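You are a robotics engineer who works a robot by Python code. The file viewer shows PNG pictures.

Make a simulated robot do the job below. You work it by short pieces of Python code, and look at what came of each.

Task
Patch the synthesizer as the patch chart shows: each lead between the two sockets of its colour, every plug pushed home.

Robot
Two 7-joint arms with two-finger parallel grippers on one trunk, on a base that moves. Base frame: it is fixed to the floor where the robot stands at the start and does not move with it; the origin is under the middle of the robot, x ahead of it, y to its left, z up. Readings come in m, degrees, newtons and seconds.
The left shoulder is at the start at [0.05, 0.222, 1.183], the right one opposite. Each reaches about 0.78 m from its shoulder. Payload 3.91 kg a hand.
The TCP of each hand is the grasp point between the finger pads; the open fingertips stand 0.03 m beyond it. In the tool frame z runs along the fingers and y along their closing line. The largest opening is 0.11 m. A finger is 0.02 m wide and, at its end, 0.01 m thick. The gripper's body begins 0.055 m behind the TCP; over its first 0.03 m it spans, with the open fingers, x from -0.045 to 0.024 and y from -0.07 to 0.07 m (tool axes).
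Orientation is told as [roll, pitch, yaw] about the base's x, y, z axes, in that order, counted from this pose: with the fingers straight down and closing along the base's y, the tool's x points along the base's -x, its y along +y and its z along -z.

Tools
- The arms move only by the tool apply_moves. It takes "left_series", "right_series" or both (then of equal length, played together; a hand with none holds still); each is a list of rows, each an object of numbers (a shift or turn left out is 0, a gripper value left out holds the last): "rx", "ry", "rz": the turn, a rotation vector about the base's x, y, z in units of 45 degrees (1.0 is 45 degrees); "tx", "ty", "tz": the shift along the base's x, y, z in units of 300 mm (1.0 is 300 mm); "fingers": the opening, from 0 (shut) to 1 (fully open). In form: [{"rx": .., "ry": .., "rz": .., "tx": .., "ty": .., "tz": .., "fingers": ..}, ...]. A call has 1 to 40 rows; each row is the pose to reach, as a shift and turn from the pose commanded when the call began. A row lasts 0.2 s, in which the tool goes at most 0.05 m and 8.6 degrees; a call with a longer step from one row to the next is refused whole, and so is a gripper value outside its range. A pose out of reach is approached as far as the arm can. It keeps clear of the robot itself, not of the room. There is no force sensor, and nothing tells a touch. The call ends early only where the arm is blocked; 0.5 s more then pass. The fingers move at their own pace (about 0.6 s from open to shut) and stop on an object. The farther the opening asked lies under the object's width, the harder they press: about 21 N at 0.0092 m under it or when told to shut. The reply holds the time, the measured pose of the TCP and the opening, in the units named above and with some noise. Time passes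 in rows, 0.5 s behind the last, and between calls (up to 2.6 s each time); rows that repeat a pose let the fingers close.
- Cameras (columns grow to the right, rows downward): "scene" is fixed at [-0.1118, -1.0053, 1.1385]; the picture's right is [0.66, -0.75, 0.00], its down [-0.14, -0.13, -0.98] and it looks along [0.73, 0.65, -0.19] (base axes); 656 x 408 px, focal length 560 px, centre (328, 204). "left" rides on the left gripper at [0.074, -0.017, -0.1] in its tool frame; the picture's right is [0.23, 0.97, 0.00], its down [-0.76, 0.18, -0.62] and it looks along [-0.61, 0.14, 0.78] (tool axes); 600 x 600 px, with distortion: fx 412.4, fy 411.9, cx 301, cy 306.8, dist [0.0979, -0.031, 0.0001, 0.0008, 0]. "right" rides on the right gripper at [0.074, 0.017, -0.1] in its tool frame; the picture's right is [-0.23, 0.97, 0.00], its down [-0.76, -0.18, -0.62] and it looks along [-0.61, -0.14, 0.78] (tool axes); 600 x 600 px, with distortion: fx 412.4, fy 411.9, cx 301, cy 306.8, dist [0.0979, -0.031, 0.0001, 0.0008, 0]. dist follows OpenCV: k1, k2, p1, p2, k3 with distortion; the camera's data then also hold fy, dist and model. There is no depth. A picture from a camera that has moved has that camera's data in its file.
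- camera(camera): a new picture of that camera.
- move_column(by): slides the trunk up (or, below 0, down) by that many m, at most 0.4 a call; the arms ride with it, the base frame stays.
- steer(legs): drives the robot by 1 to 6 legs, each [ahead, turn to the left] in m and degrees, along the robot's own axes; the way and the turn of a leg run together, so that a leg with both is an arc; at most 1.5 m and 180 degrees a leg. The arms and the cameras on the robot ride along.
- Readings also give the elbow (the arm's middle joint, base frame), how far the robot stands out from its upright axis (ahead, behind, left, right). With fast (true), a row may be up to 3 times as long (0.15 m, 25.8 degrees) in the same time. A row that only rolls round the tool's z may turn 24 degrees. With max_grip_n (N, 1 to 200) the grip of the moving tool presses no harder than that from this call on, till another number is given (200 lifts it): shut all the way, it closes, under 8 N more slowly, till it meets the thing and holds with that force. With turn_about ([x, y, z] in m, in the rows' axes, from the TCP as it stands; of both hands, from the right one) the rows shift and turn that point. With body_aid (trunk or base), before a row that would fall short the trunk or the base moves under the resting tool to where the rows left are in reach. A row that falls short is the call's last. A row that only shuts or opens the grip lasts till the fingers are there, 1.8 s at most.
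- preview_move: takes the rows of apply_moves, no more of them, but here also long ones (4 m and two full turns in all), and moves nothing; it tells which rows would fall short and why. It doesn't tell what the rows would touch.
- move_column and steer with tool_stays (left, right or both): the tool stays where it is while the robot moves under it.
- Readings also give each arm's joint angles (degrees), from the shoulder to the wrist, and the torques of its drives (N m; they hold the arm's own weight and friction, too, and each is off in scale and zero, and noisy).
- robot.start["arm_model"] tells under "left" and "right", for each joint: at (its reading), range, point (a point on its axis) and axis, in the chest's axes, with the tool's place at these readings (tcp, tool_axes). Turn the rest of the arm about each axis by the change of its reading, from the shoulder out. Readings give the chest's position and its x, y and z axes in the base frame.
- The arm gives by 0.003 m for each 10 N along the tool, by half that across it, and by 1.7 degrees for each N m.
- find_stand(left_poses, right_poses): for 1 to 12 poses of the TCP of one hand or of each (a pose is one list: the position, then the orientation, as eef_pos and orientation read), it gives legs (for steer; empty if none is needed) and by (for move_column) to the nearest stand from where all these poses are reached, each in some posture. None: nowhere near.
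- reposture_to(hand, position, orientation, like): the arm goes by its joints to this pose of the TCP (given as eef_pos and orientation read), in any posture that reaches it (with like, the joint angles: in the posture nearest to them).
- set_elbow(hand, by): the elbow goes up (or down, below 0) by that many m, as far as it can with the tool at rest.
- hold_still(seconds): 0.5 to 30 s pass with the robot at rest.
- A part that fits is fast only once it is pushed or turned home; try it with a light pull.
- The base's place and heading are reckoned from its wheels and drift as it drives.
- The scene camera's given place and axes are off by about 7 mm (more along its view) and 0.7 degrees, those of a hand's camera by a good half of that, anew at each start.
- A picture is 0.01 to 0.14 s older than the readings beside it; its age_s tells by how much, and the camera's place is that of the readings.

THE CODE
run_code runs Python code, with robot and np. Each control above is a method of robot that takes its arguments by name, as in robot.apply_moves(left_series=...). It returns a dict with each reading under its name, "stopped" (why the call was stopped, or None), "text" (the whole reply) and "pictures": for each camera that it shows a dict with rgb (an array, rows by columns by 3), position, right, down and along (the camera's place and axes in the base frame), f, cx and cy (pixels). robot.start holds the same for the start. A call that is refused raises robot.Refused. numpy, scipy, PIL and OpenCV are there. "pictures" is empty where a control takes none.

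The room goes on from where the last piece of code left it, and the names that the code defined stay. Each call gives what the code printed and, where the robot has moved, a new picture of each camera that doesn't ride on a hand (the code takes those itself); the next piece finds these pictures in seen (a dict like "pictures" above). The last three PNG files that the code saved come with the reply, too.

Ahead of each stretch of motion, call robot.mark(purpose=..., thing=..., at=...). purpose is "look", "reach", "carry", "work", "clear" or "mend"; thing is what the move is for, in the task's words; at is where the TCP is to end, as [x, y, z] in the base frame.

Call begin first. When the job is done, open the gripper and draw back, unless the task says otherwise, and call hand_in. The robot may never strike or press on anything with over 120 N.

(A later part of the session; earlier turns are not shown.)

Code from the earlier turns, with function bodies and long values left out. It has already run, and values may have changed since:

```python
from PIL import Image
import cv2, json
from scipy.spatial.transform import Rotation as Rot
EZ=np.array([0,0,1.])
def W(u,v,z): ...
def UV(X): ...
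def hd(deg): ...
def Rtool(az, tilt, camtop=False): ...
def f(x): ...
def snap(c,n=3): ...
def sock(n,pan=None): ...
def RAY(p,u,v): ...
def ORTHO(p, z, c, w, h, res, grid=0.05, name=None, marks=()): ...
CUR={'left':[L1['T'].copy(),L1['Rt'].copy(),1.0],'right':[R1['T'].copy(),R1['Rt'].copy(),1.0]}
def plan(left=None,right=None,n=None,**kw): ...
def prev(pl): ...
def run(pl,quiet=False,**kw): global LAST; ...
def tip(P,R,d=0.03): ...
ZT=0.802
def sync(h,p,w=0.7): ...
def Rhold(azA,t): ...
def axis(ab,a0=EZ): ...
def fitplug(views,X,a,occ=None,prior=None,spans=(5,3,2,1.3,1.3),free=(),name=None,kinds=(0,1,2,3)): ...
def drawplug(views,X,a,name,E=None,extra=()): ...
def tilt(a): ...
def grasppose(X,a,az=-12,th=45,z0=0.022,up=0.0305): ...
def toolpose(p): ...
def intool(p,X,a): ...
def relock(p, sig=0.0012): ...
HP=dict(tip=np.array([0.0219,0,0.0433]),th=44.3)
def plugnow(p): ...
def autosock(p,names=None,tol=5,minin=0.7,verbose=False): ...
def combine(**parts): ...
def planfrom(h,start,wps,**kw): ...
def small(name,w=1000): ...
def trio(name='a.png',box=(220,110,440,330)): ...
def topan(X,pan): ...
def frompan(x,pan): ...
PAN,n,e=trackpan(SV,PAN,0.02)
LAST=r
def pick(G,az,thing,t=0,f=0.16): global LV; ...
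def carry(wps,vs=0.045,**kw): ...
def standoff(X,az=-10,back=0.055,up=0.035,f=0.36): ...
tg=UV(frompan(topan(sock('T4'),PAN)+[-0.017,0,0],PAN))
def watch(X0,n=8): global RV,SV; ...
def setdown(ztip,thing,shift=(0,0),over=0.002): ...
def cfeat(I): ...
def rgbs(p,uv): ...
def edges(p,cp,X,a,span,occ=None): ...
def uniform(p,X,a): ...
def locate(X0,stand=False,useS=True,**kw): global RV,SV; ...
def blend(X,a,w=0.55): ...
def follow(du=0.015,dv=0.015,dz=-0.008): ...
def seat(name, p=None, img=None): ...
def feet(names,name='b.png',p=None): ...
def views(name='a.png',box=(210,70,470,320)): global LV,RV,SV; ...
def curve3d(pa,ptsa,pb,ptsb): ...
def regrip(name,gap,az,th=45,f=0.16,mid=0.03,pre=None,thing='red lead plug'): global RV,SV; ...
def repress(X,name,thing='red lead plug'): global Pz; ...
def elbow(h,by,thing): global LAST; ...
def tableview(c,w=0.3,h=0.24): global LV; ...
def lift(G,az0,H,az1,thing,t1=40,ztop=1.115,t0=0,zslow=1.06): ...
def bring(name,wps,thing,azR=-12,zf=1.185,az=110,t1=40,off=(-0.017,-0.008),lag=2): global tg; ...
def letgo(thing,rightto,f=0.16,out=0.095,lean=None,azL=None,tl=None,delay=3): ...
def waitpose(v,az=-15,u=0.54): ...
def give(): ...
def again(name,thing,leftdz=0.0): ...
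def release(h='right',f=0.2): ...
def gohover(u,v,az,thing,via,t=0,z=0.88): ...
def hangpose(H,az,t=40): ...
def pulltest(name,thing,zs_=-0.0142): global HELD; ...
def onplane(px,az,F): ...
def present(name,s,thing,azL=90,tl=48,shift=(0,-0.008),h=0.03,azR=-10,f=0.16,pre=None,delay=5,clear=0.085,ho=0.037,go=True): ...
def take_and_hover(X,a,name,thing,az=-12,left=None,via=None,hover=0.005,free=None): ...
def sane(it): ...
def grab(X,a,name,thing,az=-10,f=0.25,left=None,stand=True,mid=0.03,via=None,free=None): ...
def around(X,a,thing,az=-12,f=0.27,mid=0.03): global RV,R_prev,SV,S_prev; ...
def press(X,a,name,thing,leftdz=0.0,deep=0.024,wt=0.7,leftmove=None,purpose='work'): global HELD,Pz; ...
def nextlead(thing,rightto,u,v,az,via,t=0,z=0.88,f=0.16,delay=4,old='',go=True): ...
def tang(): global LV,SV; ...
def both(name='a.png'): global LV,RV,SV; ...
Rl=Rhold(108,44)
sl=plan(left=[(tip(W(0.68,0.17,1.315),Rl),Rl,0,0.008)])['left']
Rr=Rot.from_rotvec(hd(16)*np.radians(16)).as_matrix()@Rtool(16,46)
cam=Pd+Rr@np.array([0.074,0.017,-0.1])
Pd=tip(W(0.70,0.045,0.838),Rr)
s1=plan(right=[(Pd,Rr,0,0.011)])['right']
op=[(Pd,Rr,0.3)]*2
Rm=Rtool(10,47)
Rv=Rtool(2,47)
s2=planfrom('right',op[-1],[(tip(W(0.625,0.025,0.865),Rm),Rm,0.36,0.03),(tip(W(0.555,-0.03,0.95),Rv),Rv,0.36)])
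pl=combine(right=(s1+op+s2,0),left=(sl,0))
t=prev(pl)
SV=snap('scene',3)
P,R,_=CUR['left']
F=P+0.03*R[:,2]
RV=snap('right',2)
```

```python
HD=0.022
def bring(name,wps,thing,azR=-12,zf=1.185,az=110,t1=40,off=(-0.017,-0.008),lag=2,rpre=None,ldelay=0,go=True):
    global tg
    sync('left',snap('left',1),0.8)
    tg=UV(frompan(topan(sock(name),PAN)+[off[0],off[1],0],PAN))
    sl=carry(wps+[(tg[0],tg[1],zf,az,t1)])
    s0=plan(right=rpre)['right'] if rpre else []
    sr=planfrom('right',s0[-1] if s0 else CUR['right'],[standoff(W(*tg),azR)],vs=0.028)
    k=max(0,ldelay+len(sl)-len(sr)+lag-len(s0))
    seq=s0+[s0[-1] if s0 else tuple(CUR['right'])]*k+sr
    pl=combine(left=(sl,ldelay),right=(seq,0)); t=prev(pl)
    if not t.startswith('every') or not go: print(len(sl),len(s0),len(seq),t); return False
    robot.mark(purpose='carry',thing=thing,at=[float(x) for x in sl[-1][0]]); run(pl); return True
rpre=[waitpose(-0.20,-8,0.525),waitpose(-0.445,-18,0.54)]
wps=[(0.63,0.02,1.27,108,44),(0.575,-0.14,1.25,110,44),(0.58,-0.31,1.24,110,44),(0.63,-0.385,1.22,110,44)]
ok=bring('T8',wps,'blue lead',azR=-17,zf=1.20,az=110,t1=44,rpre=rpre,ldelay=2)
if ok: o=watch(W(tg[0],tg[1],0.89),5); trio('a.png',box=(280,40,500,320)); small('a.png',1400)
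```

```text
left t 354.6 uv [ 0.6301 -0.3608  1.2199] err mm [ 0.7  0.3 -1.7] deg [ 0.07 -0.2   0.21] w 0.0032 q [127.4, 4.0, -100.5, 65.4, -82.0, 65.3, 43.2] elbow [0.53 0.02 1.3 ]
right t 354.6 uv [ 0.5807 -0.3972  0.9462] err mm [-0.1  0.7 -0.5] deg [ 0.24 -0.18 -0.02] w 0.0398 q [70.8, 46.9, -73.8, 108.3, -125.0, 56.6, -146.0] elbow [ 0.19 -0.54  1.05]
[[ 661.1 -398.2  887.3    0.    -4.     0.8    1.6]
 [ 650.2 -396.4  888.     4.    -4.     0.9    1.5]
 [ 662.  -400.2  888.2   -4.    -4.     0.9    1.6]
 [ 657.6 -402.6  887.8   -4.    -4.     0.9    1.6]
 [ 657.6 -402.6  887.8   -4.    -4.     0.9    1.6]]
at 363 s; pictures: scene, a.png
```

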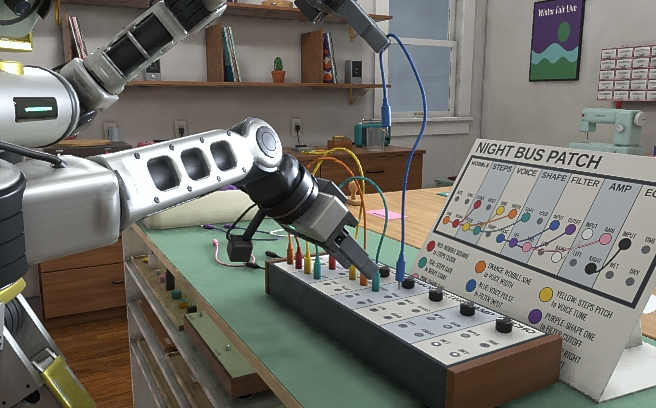

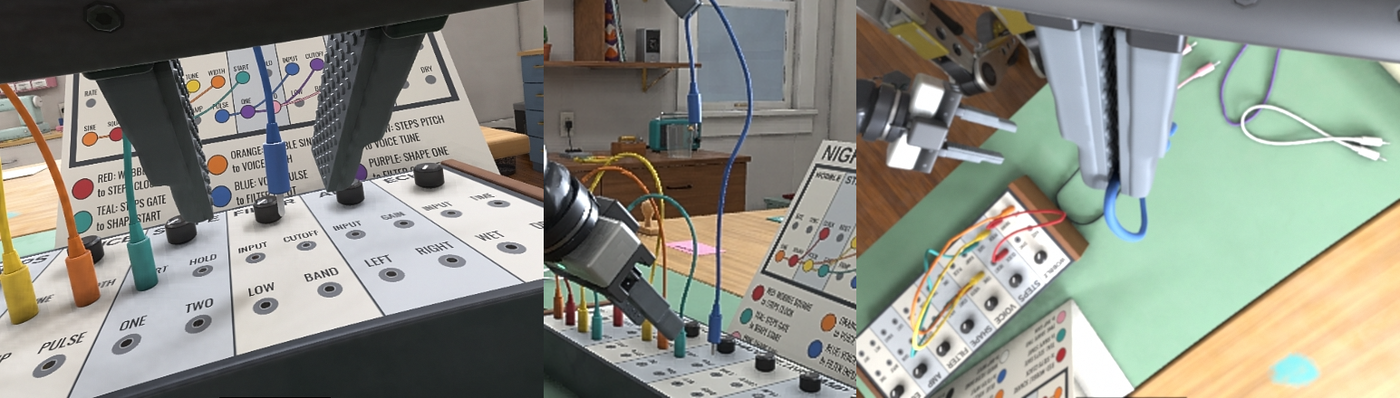

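```python
setdown(0.888,'blue lead',shift=(0,0.004))
X,a=locate(W(0.657,-0.396,PAN[2]),stand=True)
```

```text
[(2.88, -13.4), (3.77, 0.3), (3.77, 0.3), (3.77, 0.3)]
lock (15, [-0.1, 0.5, -0.1, 0.4, 1.1, 1.6], 0.2) (0.95, 1.54) {'n': [76, 76], 'med': [0.09, 0.21], 'sig': [0.27, 0.06, 0.08], 'siga': [0.6, 0.1]}
tip [ 0.6561 -0.396   0.8605] over panel 0.0 tilt [ 0.3 -4.3] moves px [[-0.0, 0.0], [0.0, -0.0], [-0.0, -0.0]]
at 365 s; pictures: scene, a.png
```

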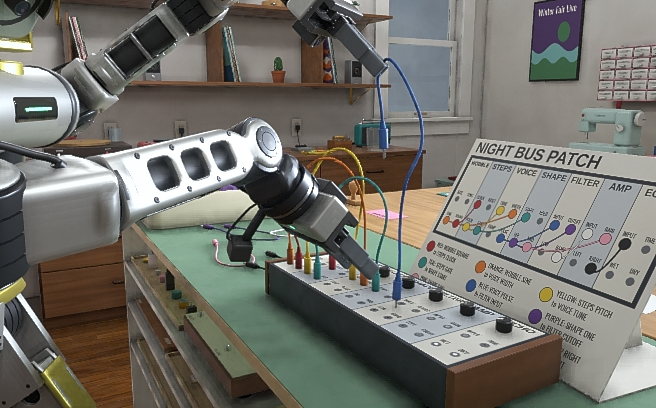

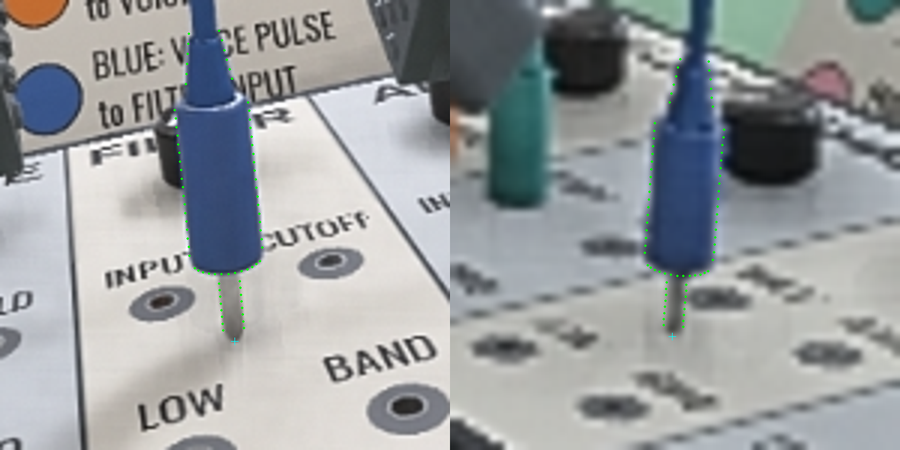

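```python
X,a=grab(X,a,'T8','blue lead plug',az=-17,f=0.25)
```

```text
right t 366.6 uv [ 0.641  -0.3993  0.906 ] err mm [-0.1  0.9 -0.6] deg [-0.18 -0.07  0.07] w 0.0278 q [68.9, 36.6, -75.1, 90.1, -121.4, 48.8, -153.2] elbow [ 0.24 -0.51  1.04]
lock (11, [1.3, 0.0, -0.2, -0.4, -0.7, 0.8], 0.32) {'n': [75], 'med': [0.13], 'sig': [0.82, 0.05, 0.24], 'siga': [1.5, 0.1]} moved [-0.1  2.5  0.2] {'tip': [21.7, 2.9, 42.8], 'theta': 44.4, 'side': -0.4, 'up': 31.1, 'z0': 20.6, 'y': 2.67}
joint {'n': [75, 37], 'med': [0.15, 0.14], 'sig': [0.27, 0.04, 0.11], 'siga': [0.9, 0.1]} {'tip': [21.6, 2.8, 43.1], 'theta': 44.4, 'side': -0.4, 'up': 30.8, 'z0': 21.1, 'y': 2.64}
right t 368.2 uv [ 0.6597 -0.387   0.912 ] err mm [ 0.7 -0.9  0.1] deg [-0.18  0.16  0.09] w 0.0108 q [71.2, 31.9, -76.5, 87.8, -125.9, 52.2, -151.2] elbow [ 0.26 -0.5   1.04]
lock (7, [-0.2, 0.8, -0.2, -0.7, -2.4, -0.1], 0.16) {'n': [54, 36], 'med': [0.2, 0.26], 'sig': [0.33, 0.05, 0.13], 'siga': [1.0, 0.2]}
tip-socket mm [-0.06 -0.31  6.84] pred [ 0.15 -0.5   6.44] tilt [0.1 0.4] {'tip': [21.5, 0.2, 42.7], 'theta': 44.5, 'side': 0.2, 'up': 30.6, 'z0': 20.8, 'y': 0.32}
at 368 s; pictures: scene, a.png
```

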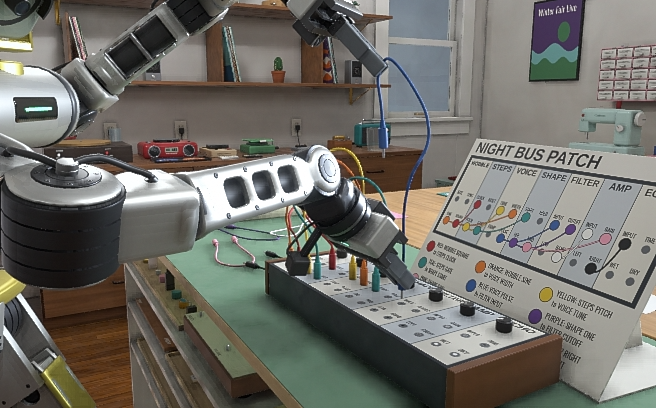

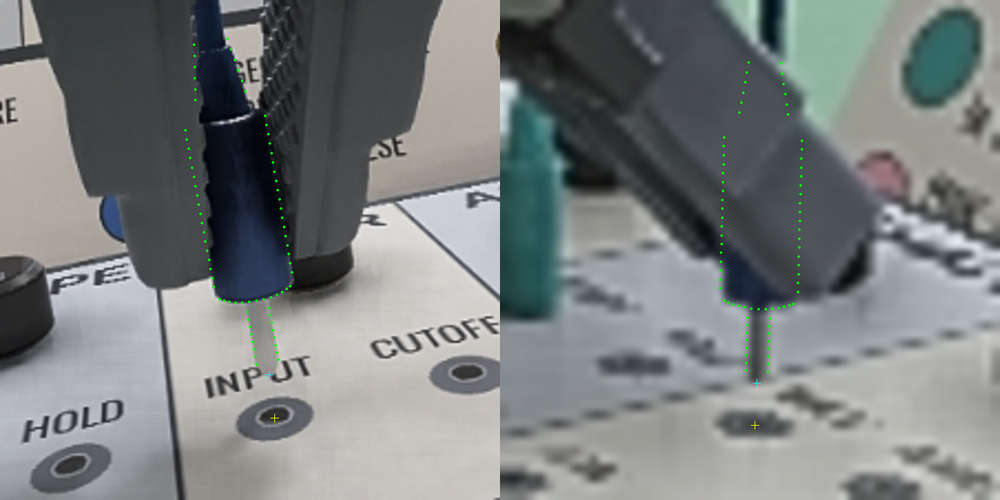

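```python
X,a=blend(X,a,0.7); st=press(X,a,'T8','blue lead plug',leftdz=0.012); print(HELD)
```

```text
pressed: force [ 1.6 -1.6 12.8] seat (-0.0, [-0.0]) 8 z -14.2 stopped None
pulled: give -2.8 rise 0.2 seat (0.7, [0.1, 0.7]) 8 HELD True
True
at 372 s; pictures: scene, a.png
```

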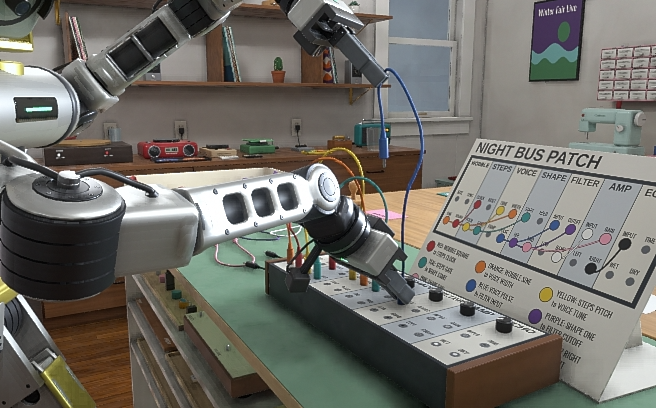

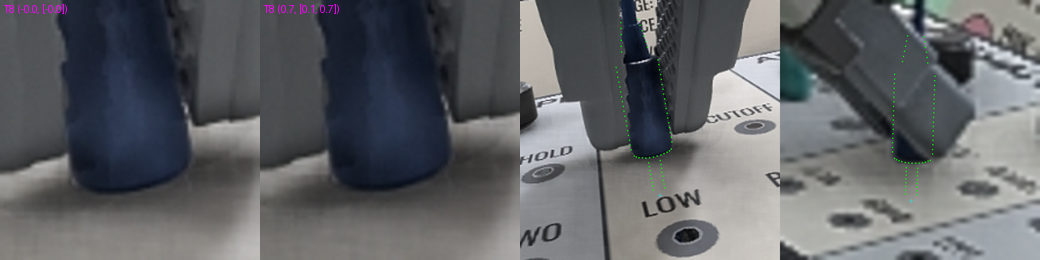

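```python
def trypresent(name,s,azL,tl,shift,h,azR,ho):
    tgt=sock(name)+W(shift[0],shift[1],h); Rl=Rhold(azL,tl); off=ho*hd(azL)-EZ*(0.040+s)
    Pg,Rg=grasppose(tgt,EZ,azR,z0=0.0215,up=0.031)
    sl=plan(left=[(tip(tgt-off,Rl),Rl,0,0.04)])['left']; s0=plan(right=[standoff(tgt,azR,0.09,0.025)])['right']
    s1=planfrom('right',s0[-1],[(Pg-0.03*Rg[:,2],Rg,0.25),(Pg,Rg,0.25)])
    return prev(combine(left=(sl,len(s0)),right=(s0+[s0[-1]]*len(sl)+s1,0)))
t=trypresent('B5',0.071,82,46,(-0.028,-0.012),0.045,-14,-0.008); print(t)
if t.startswith('every'):
    tgt=present('B5',0.071,'blue lead plug',azL=82,tl=46,shift=(-0.028,-0.012),h=0.045,azR=-14,delay=7,ho=-0.008)
    if tgt is not None: views('b.png',box=(240,90,500,330)); X,a=locate(tgt); print((UV(X-sock('B5'))*1000).round(1))
```

```text
every row is in reach
right t 376.9 uv [ 0.5164 -0.3162  0.9809] err mm [-0.  -0.3 -0.8] deg [-0.09 -0.08  0.23] w 0.0388 q [73.2, 47.6, -72.4, 129.1, -128.1, 69.2, -132.0] elbow [ 0.19 -0.54  1.06]
left t 376.9 uv [ 0.5908 -0.2788  1.0363] err mm [-0.3 -0.3 -1. ] deg [-0.18  0.17 -0.14] w 0.0032 q [115.0, 30.3, -110.2, 107.8, -97.8, 36.2, 37.4] elbow [0.59 0.13 1.23]
[(2.32, -2.7), (2.33, 4.3), (2.25, -2.4), (2.07, 3.2)]
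lock (13, [0.2, -0.7, -0.6, -0.9, 1.0, -1.0], 0.12) (0.65, 1.09) {'n': [33, 51], 'med': [0.29, 0.28], 'sig': [0.34, 0.13, 0.11], 'siga': [0.7, 0.3]}
tip [ 0.572  -0.3008  0.9291] over panel 68.6 tilt [ 4.3 12.3] moves px [[-0.8, 0.1], [-0.8, 0.2], [-0.8, 1.3]]
[-53.2  -5.5  68.6]
at 377 s; pictures: scene, b.png, a.png
```

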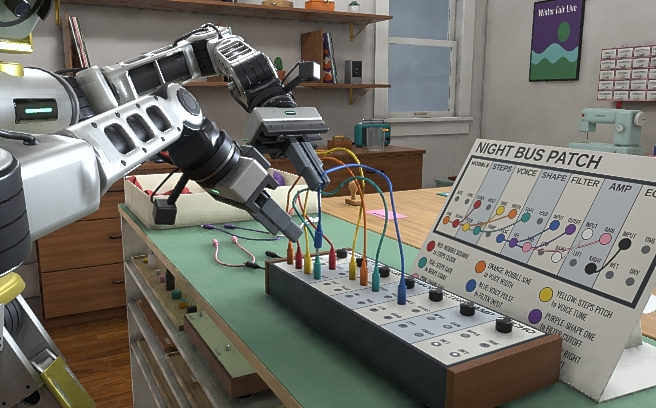

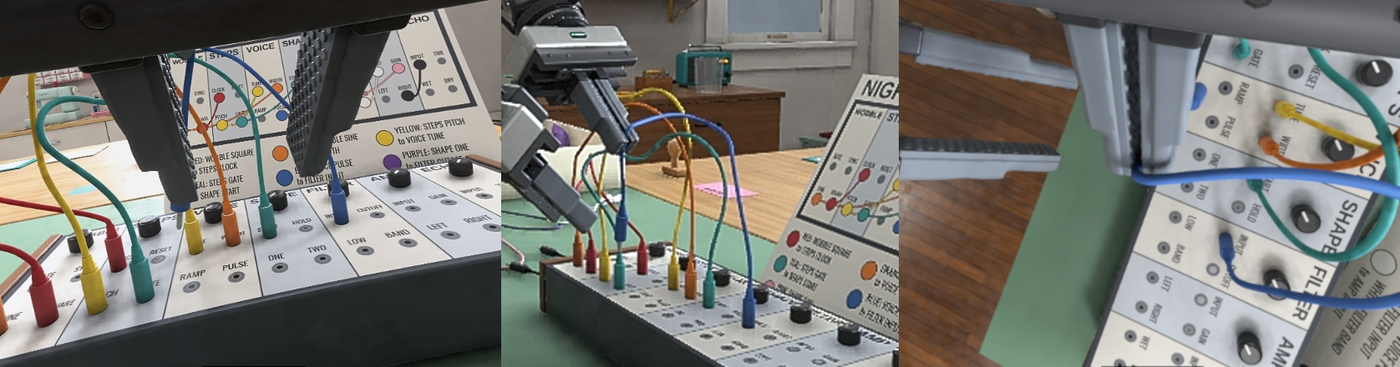

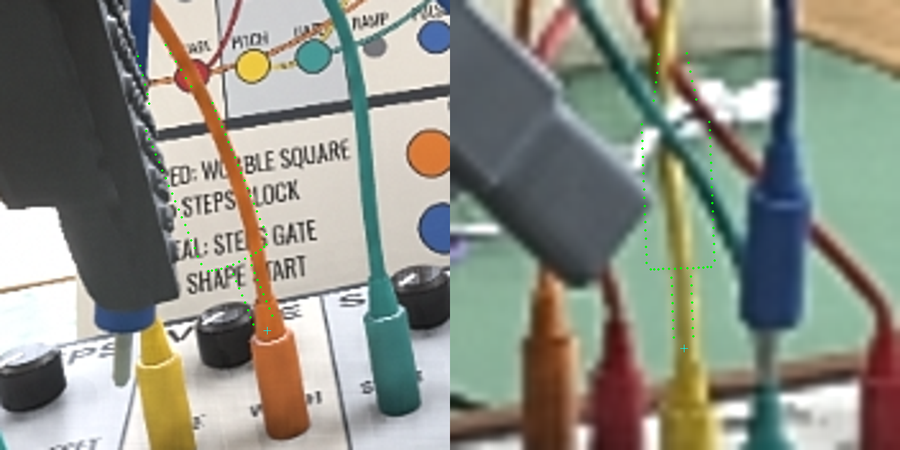

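```python
def tri(*rays):
    A=sum(np.eye(3)-np.outer(d,d) for o,d in rays); b=sum((np.eye(3)-np.outer(d,d))@o for o,d in rays); Xt=np.linalg.solve(A,b)
    return Xt,[round(float(np.linalg.norm(np.cross(Xt-o,d)))*1000,1) for o,d in rays]
RV=snap('right',2);SV=snap('scene',3); autosock(RV); relock(RV); T,R=toolpose(RV)
X0,e=tri(RAY(RV,384,165),RAY(SV,318,254)); print(UV(X0),e)
X,a,info=fitplug([RV,SV],X0,axis([0,-0.05]),occ=(T,R,LAST['right_width']+0.002),spans=(4,3,2,1.3)); print(UV(X),tilt(a),info,(UV(X-sock('B5'))*1000).round(1))
drawplug([RV,SV],X,a,'a.png'); small('a.png',900)
```

```text
[ 0.6075 -0.268   0.9095] [0.5, 0.5]
[ 0.605  -0.2679  0.9097] [ -2.1 -13.6] {'n': [28, 76], 'med': [0.1, 0.22], 'sig': [0.25, 0.09, 0.13], 'siga': [0.7, 0.6]} [-20.2  27.4  49.3]
at 377 s; pictures: a.png
```

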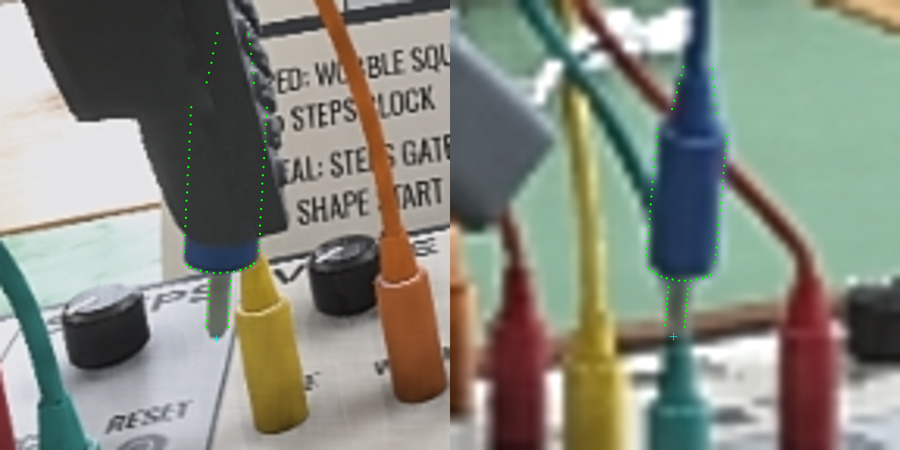

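```python
X,a=grab(X,a,'B5','blue lead plug',az=-13,f=0.25,stand=False,mid=0.05,via=[sock('B5')+W(-0.006,0.004,0.024)],free=0.095)
LV=snap('left',1); trio('b.png',box=(210,90,470,330)); small('b.png',1400)
```

```text
right t 378.8 uv [ 0.5891 -0.2805  0.9526] err mm [ 0.7 -0.1 -1.1] deg [-0.13 -0.01  0.12] w 0.0281 q [67.4, 36.5, -72.3, 112.9, -128.9, 55.4, -132.0] elbow [ 0.23 -0.51  1.03]
lock (6, [0.1, 0.4, -0.2, -0.9, 0.4, 0.0], 0.13) {'n': [74], 'med': [0.14], 'sig': [0.95, 0.07, 0.21], 'siga': [1.8, 0.1]} moved [ 0.1 -0.2  0.3] {'tip': [22.1, -0.1, 41.9], 'theta': 43.2, 'side': 0.1, 'up': 32.2, 'z0': 18.4, 'y': -0.04}
joint {'n': [74, 35], 'med': [0.15, 0.17], 'sig': [0.24, 0.06, 0.12], 'siga': [0.8, 0.1]} {'tip': [22.0, -0.1, 42.1], 'theta': 43.5, 'side': 0.1, 'up': 32.0, 'z0': 18.9, 'y': -0.09}
right t 382.1 uv [ 0.6109 -0.2974  0.9126] err mm [-1.4 -0.5  0.9] deg [-0.03  0.52 -0.24] w 0.0109 q [69.8, 30.9, -78.9, 104.9, -134.5, 61.0, -137.1] elbow [ 0.26 -0.5   1.03]
left t 382.1 uv [ 0.5769 -0.2108  1.1024] err mm [ 0.1  0.8 -0.9] deg [-0.42 -0.08 -0.06] w 0.0326 q [124.1, 43.4, -106.1, 118.1, -86.1, 43.7, 30.1] elbow [0.57 0.21 1.24]
lock (8, [1.3, -1.0, 0.1, 0.6, 0.2, 0.4], 0.25) {'n': [53, 34], 'med': [0.18, 0.13], 'sig': [0.27, 0.05, 0.14], 'siga': [1.0, 0.1]}
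tip-socket mm [ 0.02 -0.1   6.04] pred [-1.31 -0.43  6.12] tilt [-0.2  0.3] {'tip': [21.1, 0.2, 43.1], 'theta': 42.9, 'side': 0.2, 'up': 30.9, 'z0': 20.4, 'y': 0.26}
at 382 s; pictures: scene, a.png, b.png
```

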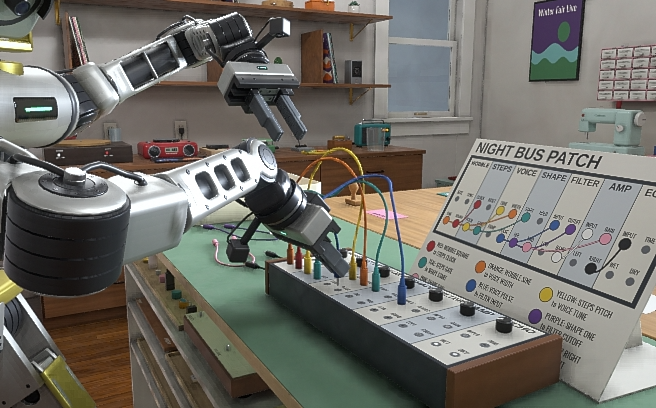

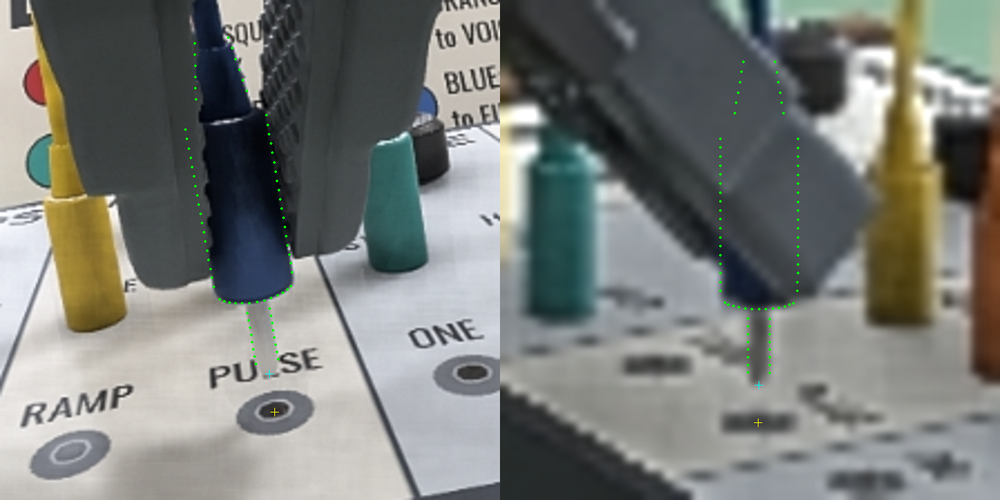

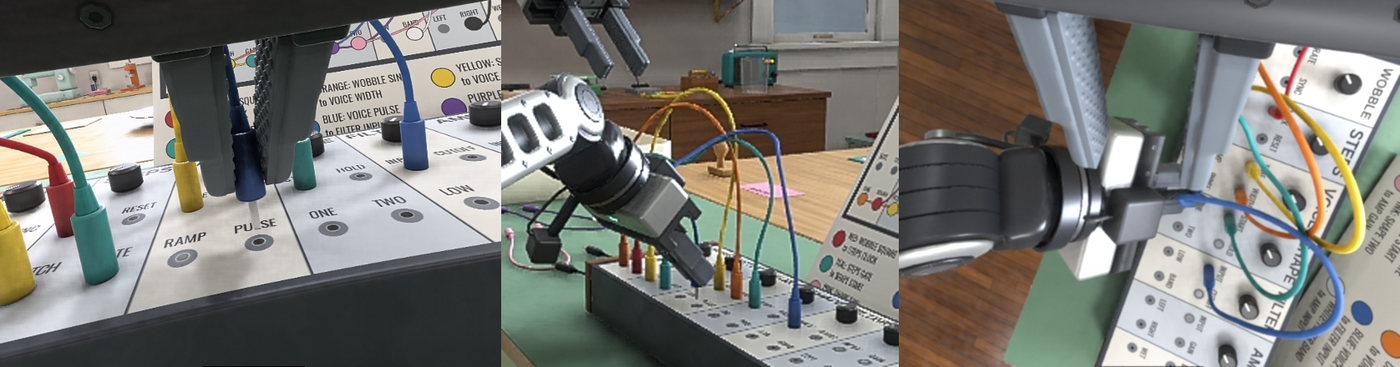

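```python
X,a=blend(X,a,0.7); st=press(X,a,'B5','blue lead plug'); print(HELD)
```

```text
pressed: force [-3.4 -2.9 13.7] seat (0.6, [-0.0, 0.6]) 7 z -14.1 stopped None
pulled: give -2.7 rise 0.3 seat (0.8, [0.1, 0.8]) 7 HELD True
True
at 385 s; pictures: scene, a.png
```

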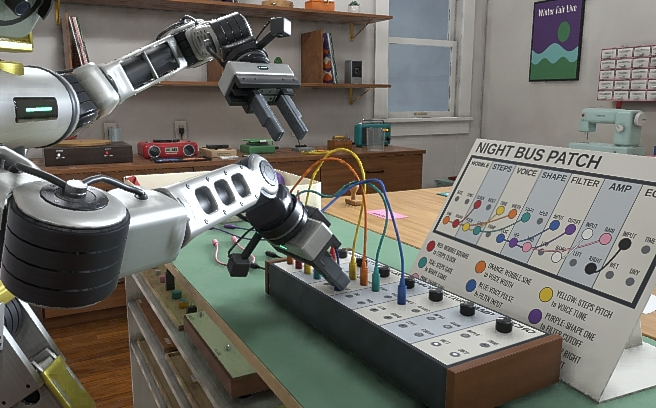

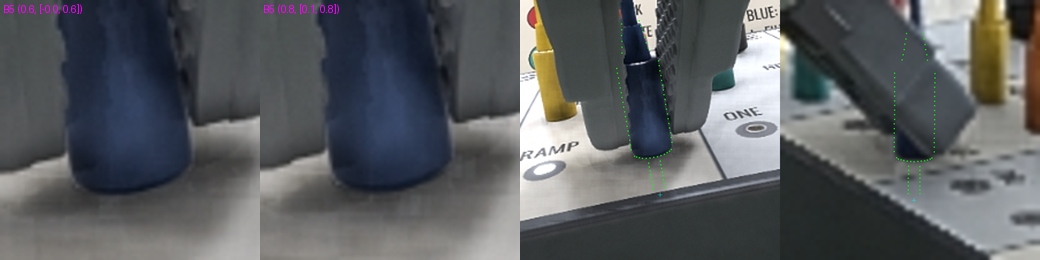

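```python
ok=nextlead('purple lead',[waitpose(-0.34,-15,0.545),waitpose(-0.475,-19,0.545)],0.688,0.325,85,[(0.60,-0.02,1.09,84,32),(0.66,0.2,1.0,85,10)],t=0,z=0.885)
if ok: tableview((0.71,0.33),0.30,0.26)
```

```text
right t 390.4 uv [ 0.5207 -0.4752  0.9705] err mm [-3.1  0.2 -0.7] deg [-0.    0.21 -0.07] w 0.0397 q [71.5, 63.4, -70.9, 112.7, -112.9, 53.3, -156.7] elbow [ 0.11 -0.55  1.08]
left t 390.4 uv [0.6892 0.327  0.9143] err mm [ 1.2  2.  -0.7] deg [-0.32 -0.17  0.1 ] w 0.0326 q [123.7, 104.4, -118.8, 95.5, -97.3, 94.5, -54.0] elbow [0.41 0.41 1.09]
at 390 s; pictures: scene, a.png
```

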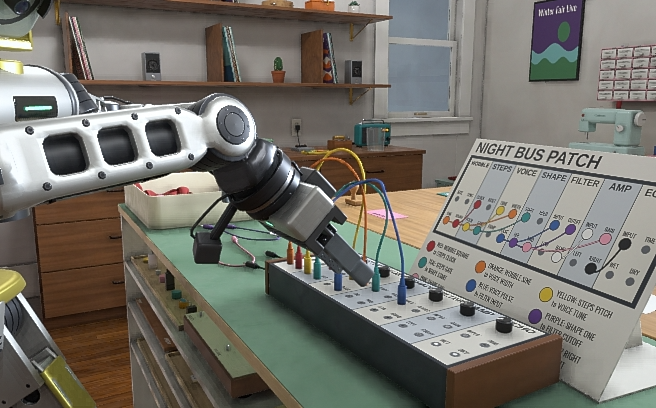

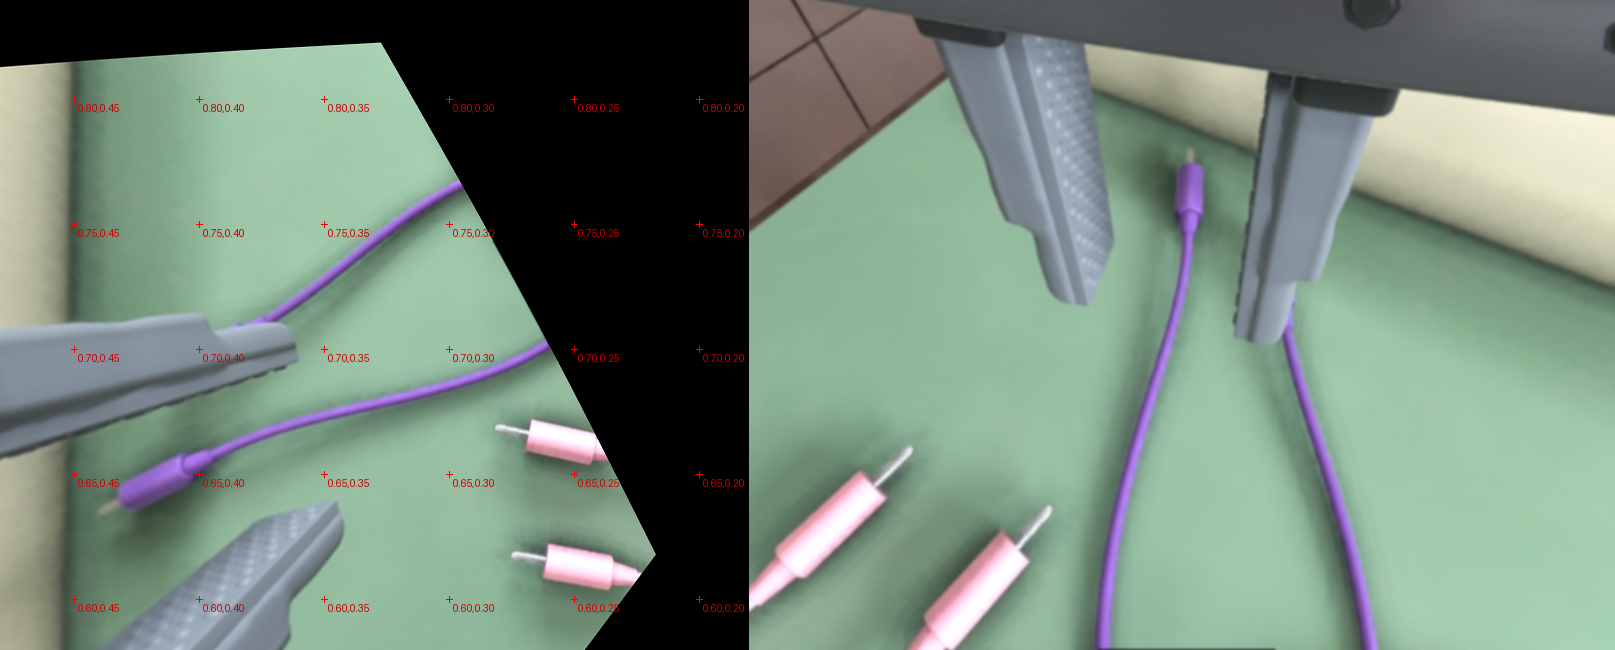

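```python
G=W(0.6835,0.311,0)
w=pick(G,83,'purple lead')
if w and 0.002<w<0.0045:
    ok=lift(G,83,(0.665,0.29),88,'purple lead',t1=40,ztop=1.115)
    if ok:
        SV=snap('scene',1); LV=snap('left',1)
        A=cv2.resize(SV['rgb'][60:290,150:380],(700,700),interpolation=cv2.INTER_CUBIC); B=cv2.resize(LV['rgb'][::-1,::-1],(700,700)); Image.fromarray(np.hstack([A,B])).save('b.png')
```

```text
left t 391.8 uv [0.6842 0.3099 0.8295] err mm [ 0.7 -1.1 -0.1] deg [0.32 0.16 0.3 ] w 0.0173 q [113.6, 100.3, -128.9, 94.9, -95.7, 75.1, -51.9] elbow [0.43 0.41 1.1 ]
force [ 0.3 -0.5  3.7]
width 0.0031
left t 397.5 uv [0.6468 0.3447 1.136 ] err mm [ 0.1 -1.7 -2. ] deg [ 0.01  0.15 -0.23] w 0.0031 q [90.5, 110.9, -57.8, 81.0, -55.4, 106.2, -58.5] elbow [0.36 0.42 1.13]
at 398 s; pictures: scene, a.png, b.png
```

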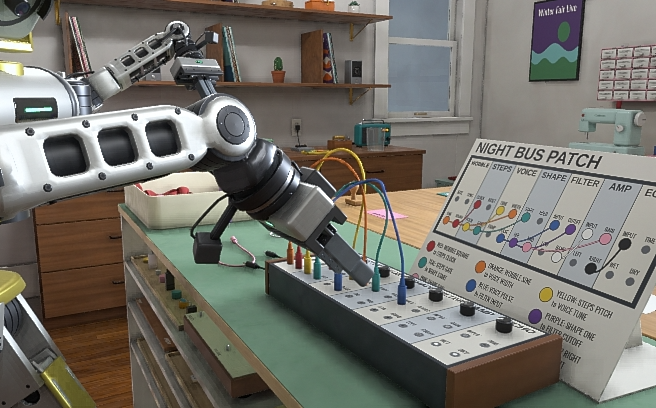

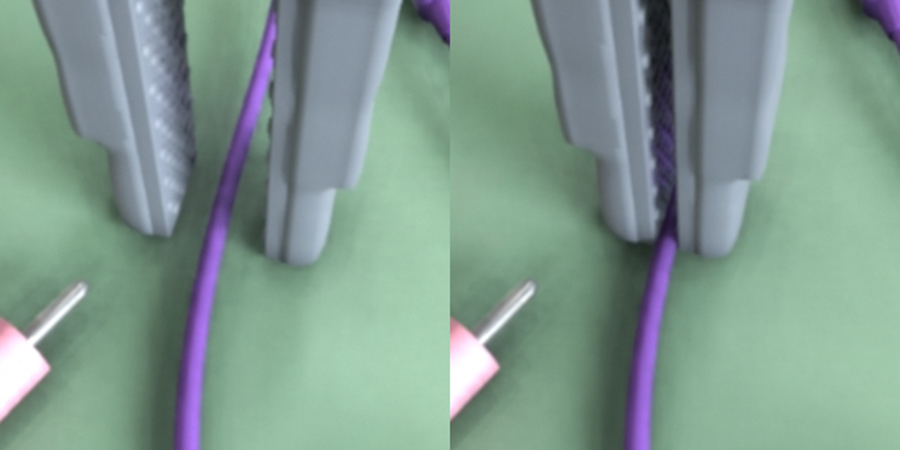

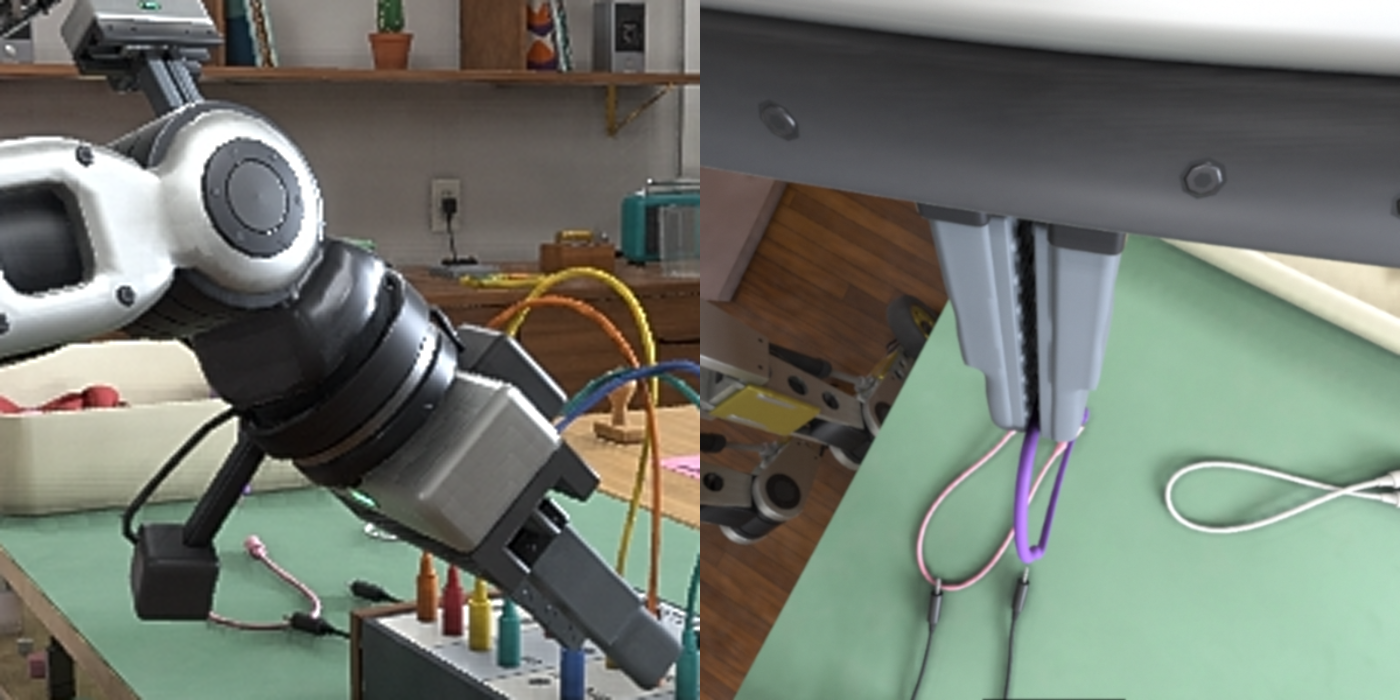

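```python
def hangoff(px700,z=0.845):
    p=snap('left',1); x=599-(px700[0])*600/700; y=599-px700[1]*600/700; o,d=RAY(p,x,y); E=o+d*(z-o[2])/d[2]
    P,R,_=CUR['left']; F=P+0.03*R[:,2]; e=E-F; az=np.degrees(np.arctan2(-R[1,2],-R[0,2])); return round(az,1),round(-e@hd(az),4),round(e@hd(az+90),4)
print(hangoff((385,415)))
HD=0.02
wps=[(0.645,0.17,1.19,96,42),(0.60,0.0,1.245,104,44),(0.57,-0.15,1.245,110,45),(0.572,-0.32,1.235,110,46),(0.625,-0.415,1.21,110,46)]
ok=bring('T9',wps,'purple lead',azR=-19,zf=1.19,az=110,t1=46,off=(-0.02,-0.012))
if ok: o=watch(W(tg[0],tg[1],0.89),5); LV=snap('left',1); trio('a.png',box=(280,40,500,320)); small('a.png',1400)
```

```text
(np.float64(88.0), np.float64(0.0459), np.float64(-0.001))
left t 407.1 uv [ 0.6268 -0.3977  1.2102] err mm [-1.3 -1.1 -0.6] deg [-0.02  0.07  0.13] w 0.0031 q [110.2, -3.2, -74.1, 58.1, -110.5, 78.0, 41.4] elbow [ 0.54 -0.03  1.23]
right t 407.1 uv [ 0.5783 -0.4288  0.9446] err mm [-0.3  1.  -2.1] deg [ 0.03  0.31 -0.07] w 0.0397 q [70.8, 49.5, -73.0, 106.4, -122.8, 55.7, -148.7] elbow [ 0.18 -0.54  1.06]
[[ 661.3 -442.9  902.5    0.     0.     0.9    1.5]
 [ 662.4 -439.8  900.8    0.     0.     1.     1.7]
 [ 662.4 -439.8  900.8    0.     0.     1.     1.7]
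 [ 662.4 -439.8  900.8    0.     0.     1.     1.7]
 [ 662.4 -439.8  900.8    0.     0.     1.     1.7]]
at 409 s; pictures: scene, a.png
```

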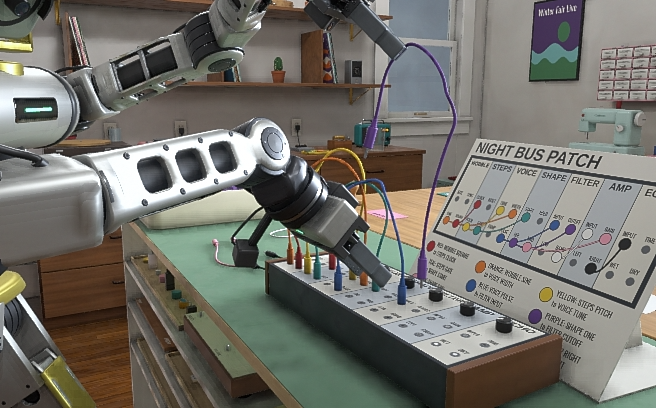

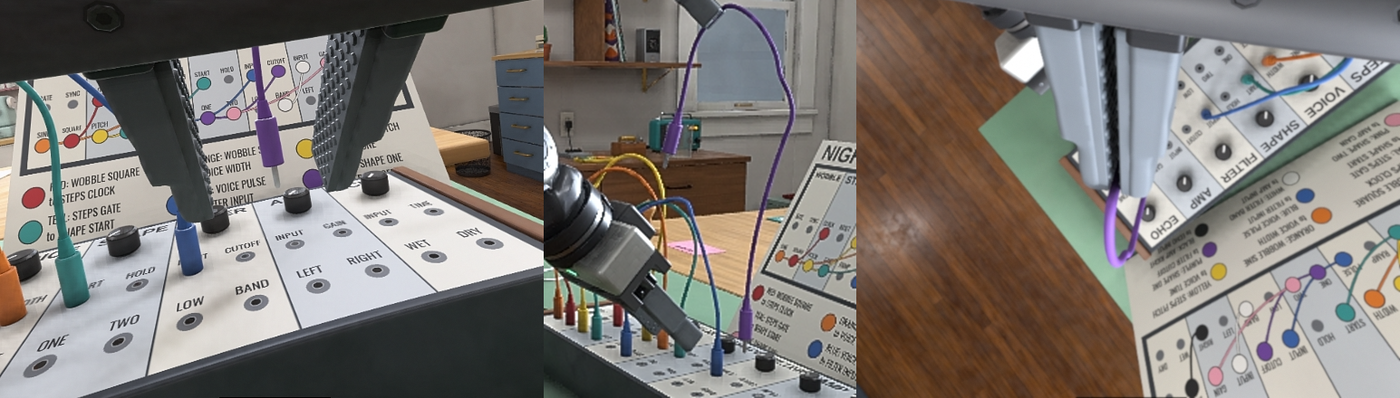

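```python
X,a=locate(W(0.6624,-0.4398,0.9008))
if np.linalg.norm(UV(X)-[0.6624,-0.4398,0.9008])<0.004:
    X,a=grab(X,a,'T9','purple lead plug',az=-19,f=0.28,stand=False,via=[sock('T9')+W(-0.004,-0.006,0.02)],left=follow(-0.008,0.0,-0.004))
```

```text
[(3.7, 1.3), (3.7, 1.4), (3.7, 1.4), (3.7, 1.4)]
lock (14, [0.2, 0.3, -0.1, 0.0, 0.1, 1.2], 0.19) (0.94, 1.74) {'n': [75, 72], 'med': [0.1, 0.26], 'sig': [0.23, 0.07, 0.07], 'siga': [0.5, 0.2]}
tip [ 0.662  -0.4403  0.9009] over panel 40.4 tilt [1.4 0.7] moves px [[0.0, 0.0], [0.0, -0.0], [0.0, 0.0]]
right t 410.4 uv [ 0.6476 -0.4415  0.9477] err mm [-0.4 -1.5  0.2] deg [ 0.12 -0.07  0.11] w 0.031 q [74.4, 37.1, -73.7, 86.6, -118.4, 54.8, -158.1] elbow [ 0.24 -0.52  1.06]
lock (6, [-0.2, -0.2, 0.4, 0.2, 0.2, 0.3], 0.13) {'n': [73], 'med': [0.1], 'sig': [0.95, 0.11, 0.22], 'siga': [1.8, 0.2]} moved [ 5.1 -2.2  0.1] {'tip': [18.1, -1.0, 46.8], 'theta': 43.7, 'side': 0.6, 'up': 26.3, 'z0': 27.9, 'y': -0.71}
joint {'n': [75, 31], 'med': [0.1, 0.23], 'sig': [0.3, 0.06, 0.13], 'siga': [0.9, 0.1]} {'tip': [17.8, -1.1, 47.5], 'theta': 43.4, 'side': 0.6, 'up': 25.9, 'z0': 28.7, 'y': -0.78}
NOT SANE
at 410 s; pictures: scene, a.png
```

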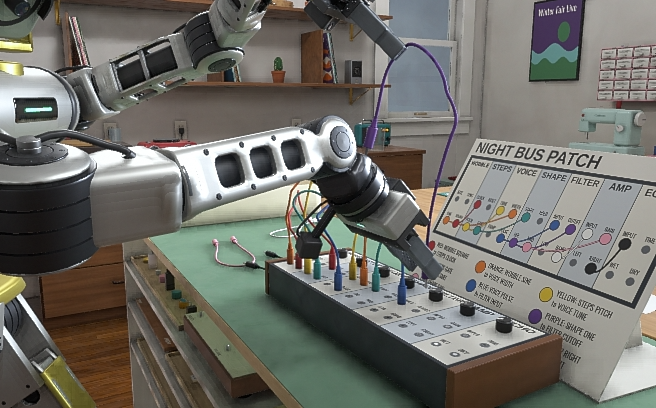

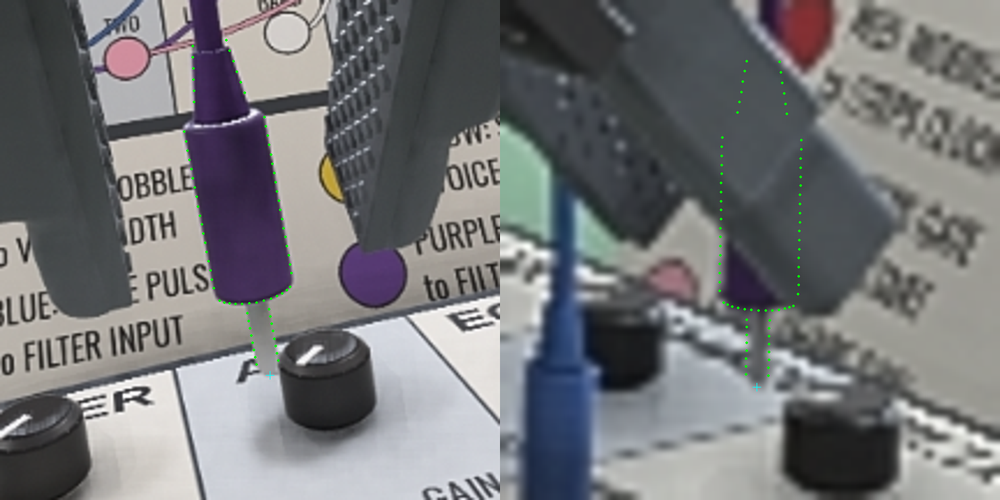

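```python
T,R=toolpose(RV); occ=(T,R,LAST['right_width']+0.002); dv=RV['dv']; Xs=X.copy(); S_=[]
for i in range(8):
    q=snap('right',1); s_=snap('scene',1); q['dv']=dv
    X1,a1,info=fitplug([q],Xs,a,occ=occ,spans=(14,8,4,2,1.3),prior=lambda Y,b:np.r_[(Y-Xs)/0.006,(b-a)/0.03,(Y[2]-0.901)/0.0004]); S_.append(UV(X1)); print((UV(X1)*1000).round(1),info['med'],intool(q,X1,a1))
```

```text
[ 667.6 -442.5  901. ] [0.1] {'tip': [17.8, -1.0, 47.2], 'theta': 42.9, 'side': 0.7, 'up': 26.2, 'z0': 28.0, 'y': -0.72}
[ 667.6 -442.5  901. ] [0.1] {'tip': [17.9, -1.0, 47.2], 'theta': 42.9, 'side': 0.7, 'up': 26.2, 'z0': 28.0, 'y': -0.72}
[ 667.6 -442.5  901. ] [0.09] {'tip': [17.9, -1.0, 47.2], 'theta': 42.9, 'side': 0.7, 'up': 26.2, 'z0': 28.0, 'y': -0.72}
[ 667.6 -442.5  901. ] [0.1] {'tip': [17.8, -1.0, 47.2], 'theta': 42.9, 'side': 0.7, 'up': 26.2, 'z0': 28.0, 'y': -0.72}
[ 667.6 -442.5  901. ] [0.09] {'tip': [17.9, -1.0, 47.2], 'theta': 43.0, 'side': 0.7, 'up': 26.2, 'z0': 28.0, 'y': -0.72}
[ 667.6 -442.5  901. ] [0.1] {'tip': [17.9, -1.0, 47.2], 'theta': 42.9, 'side': 0.7, 'up': 26.2, 'z0': 28.0, 'y': -0.72}
[ 667.6 -442.5  901. ] [0.09] {'tip': [17.8, -1.0, 47.2], 'theta': 42.9, 'side': 0.7, 'up': 26.2, 'z0': 28.0, 'y': -0.72}
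[ 667.6 -442.5  901. ] [0.1] {'tip': [17.8, -1.0, 47.2], 'theta': 42.9, 'side': 0.7, 'up': 26.2, 'z0': 28.0, 'y': -0.72}
at 410 s; pictures: none, as the robot has not moved
```

```python
def check(name,img='a.png',useS=True,n=2):
    global RV,SV
    RV=snap('right',n);SV=snap('scene',3); autosock(RV); rl=relock(RV); T,R=toolpose(RV); X0,a0=plugnow(RV)
    occ=(T,R,LAST['right_width']+0.002); hz=np.cross(R[:,1],a0); hz/=np.linalg.norm(hz)
    pri=lambda X,a:[(R.T@a)[1]/0.01,(R.T@(X+0.03*a-T))[1]/0.0003,np.degrees(np.arctan2(-(R.T@a)[0],-(R.T@a)[2])-np.radians(HP['th']))/1.5]
    best=None; vs=[RV,SV] if useS else [RV]
    for k in (0,-0.003,0.003):
        X,a,info=fitplug(vs,X0+k*hz,a0,occ=occ,prior=pri,spans=(3,2,1.3,1.3)); sc_=sum(info['med'])-0.004*sum(info['n'])
        if best is None or sc_<best[0]-0.03: best=(sc_,X,a,info)
    _,X,a,info=best
    drawplug([RV,SV],X,a,img,extra=[sock(name)])
    print('lock',rl,info); print('tip-socket mm',(UV(X-sock(name))*1000).round(2),'pred',(UV(X0-sock(name))*1000).round(2),'tilt',tilt(a),intool(RV,X,a))
    return X,a
Xm=W(0.6645,-0.4414,0.901); am=axis([np.tan(np.radians(0.8)),np.tan(np.radians(0.7))])
d_=sock('T9')+[0,0,0.005]-Xm
X,a=take_and_hover(Xm,am,'T9','purple lead plug',-19,left=follow(-0.008,0.0,-0.004)(d_),via=[sock('T9')+W(-0.004,-0.006,0.02)],hover=0.0055)
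```

```text
recentre [-1.6  0.2  1.4]
right t 412.9 uv [ 0.6601 -0.4168  0.9119] err mm [ 0.6 -0.6 -0.4] deg [-0.13  0.05  0.06] w 0.0106 q [71.1, 33.4, -75.4, 85.2, -124.3, 51.2, -153.6] elbow [ 0.25 -0.5   1.04]
left t 412.9 uv [ 0.6306 -0.3735  1.1704] err mm [ 0.4 -2.4 -0.9] deg [-0.14  0.1   0.06] w 0.0031 q [105.7, 4.5, -76.1, 72.0, -113.1, 77.2, 47.5] elbow [0.57 0.   1.21]
lock (7, [0.4, -1.4, -0.2, -0.5, -0.1, 0.3], 0.15) {'n': [50, 33], 'med': [0.14, 0.25], 'sig': [0.31, 0.05, 0.16], 'siga': [1.1, 0.2]}
tip-socket mm [3.08 0.02 6.08] pred [ 0.97 -0.02  6.17] tilt [-0.1  0.5] {'tip': [20.3, -0.0, 45.2], 'theta': 44.5, 'side': 0.4, 'up': 28.9, 'z0': 24.5, 'y': 0.19}
at 413 s; pictures: scene, a.png
```

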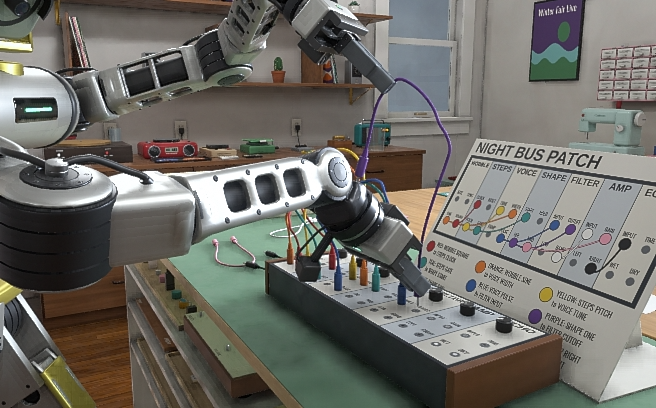

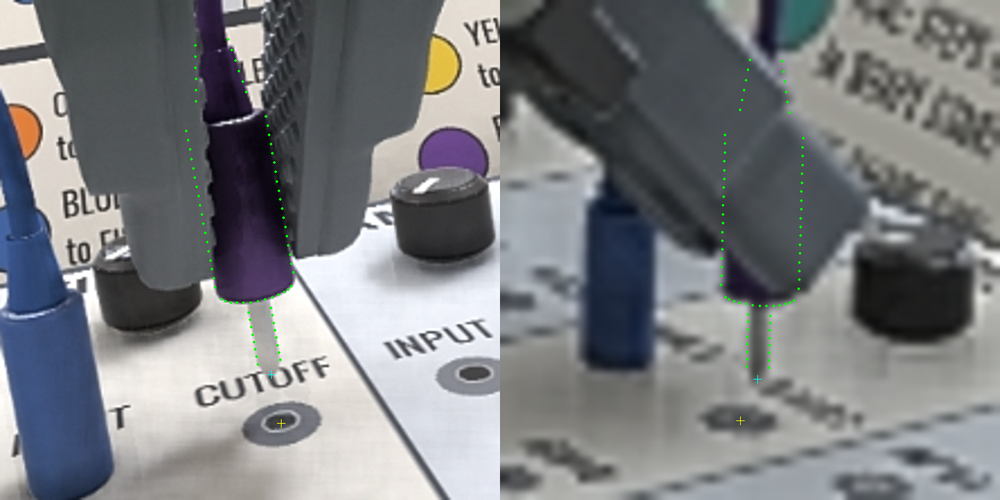

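```python
st=press(X,a,'T9','purple lead plug',leftdz=0.016); print(HELD)
```

```text
pressed: force [ 1.8 -1.3 11.4] seat (-0.0, [-0.0]) 9 z -14.3 stopped None
pulled: give -2.7 rise 0.3 seat (0.7, [-0.0, 0.7]) 9 HELD True
True
at 417 s; pictures: scene, a.png
```

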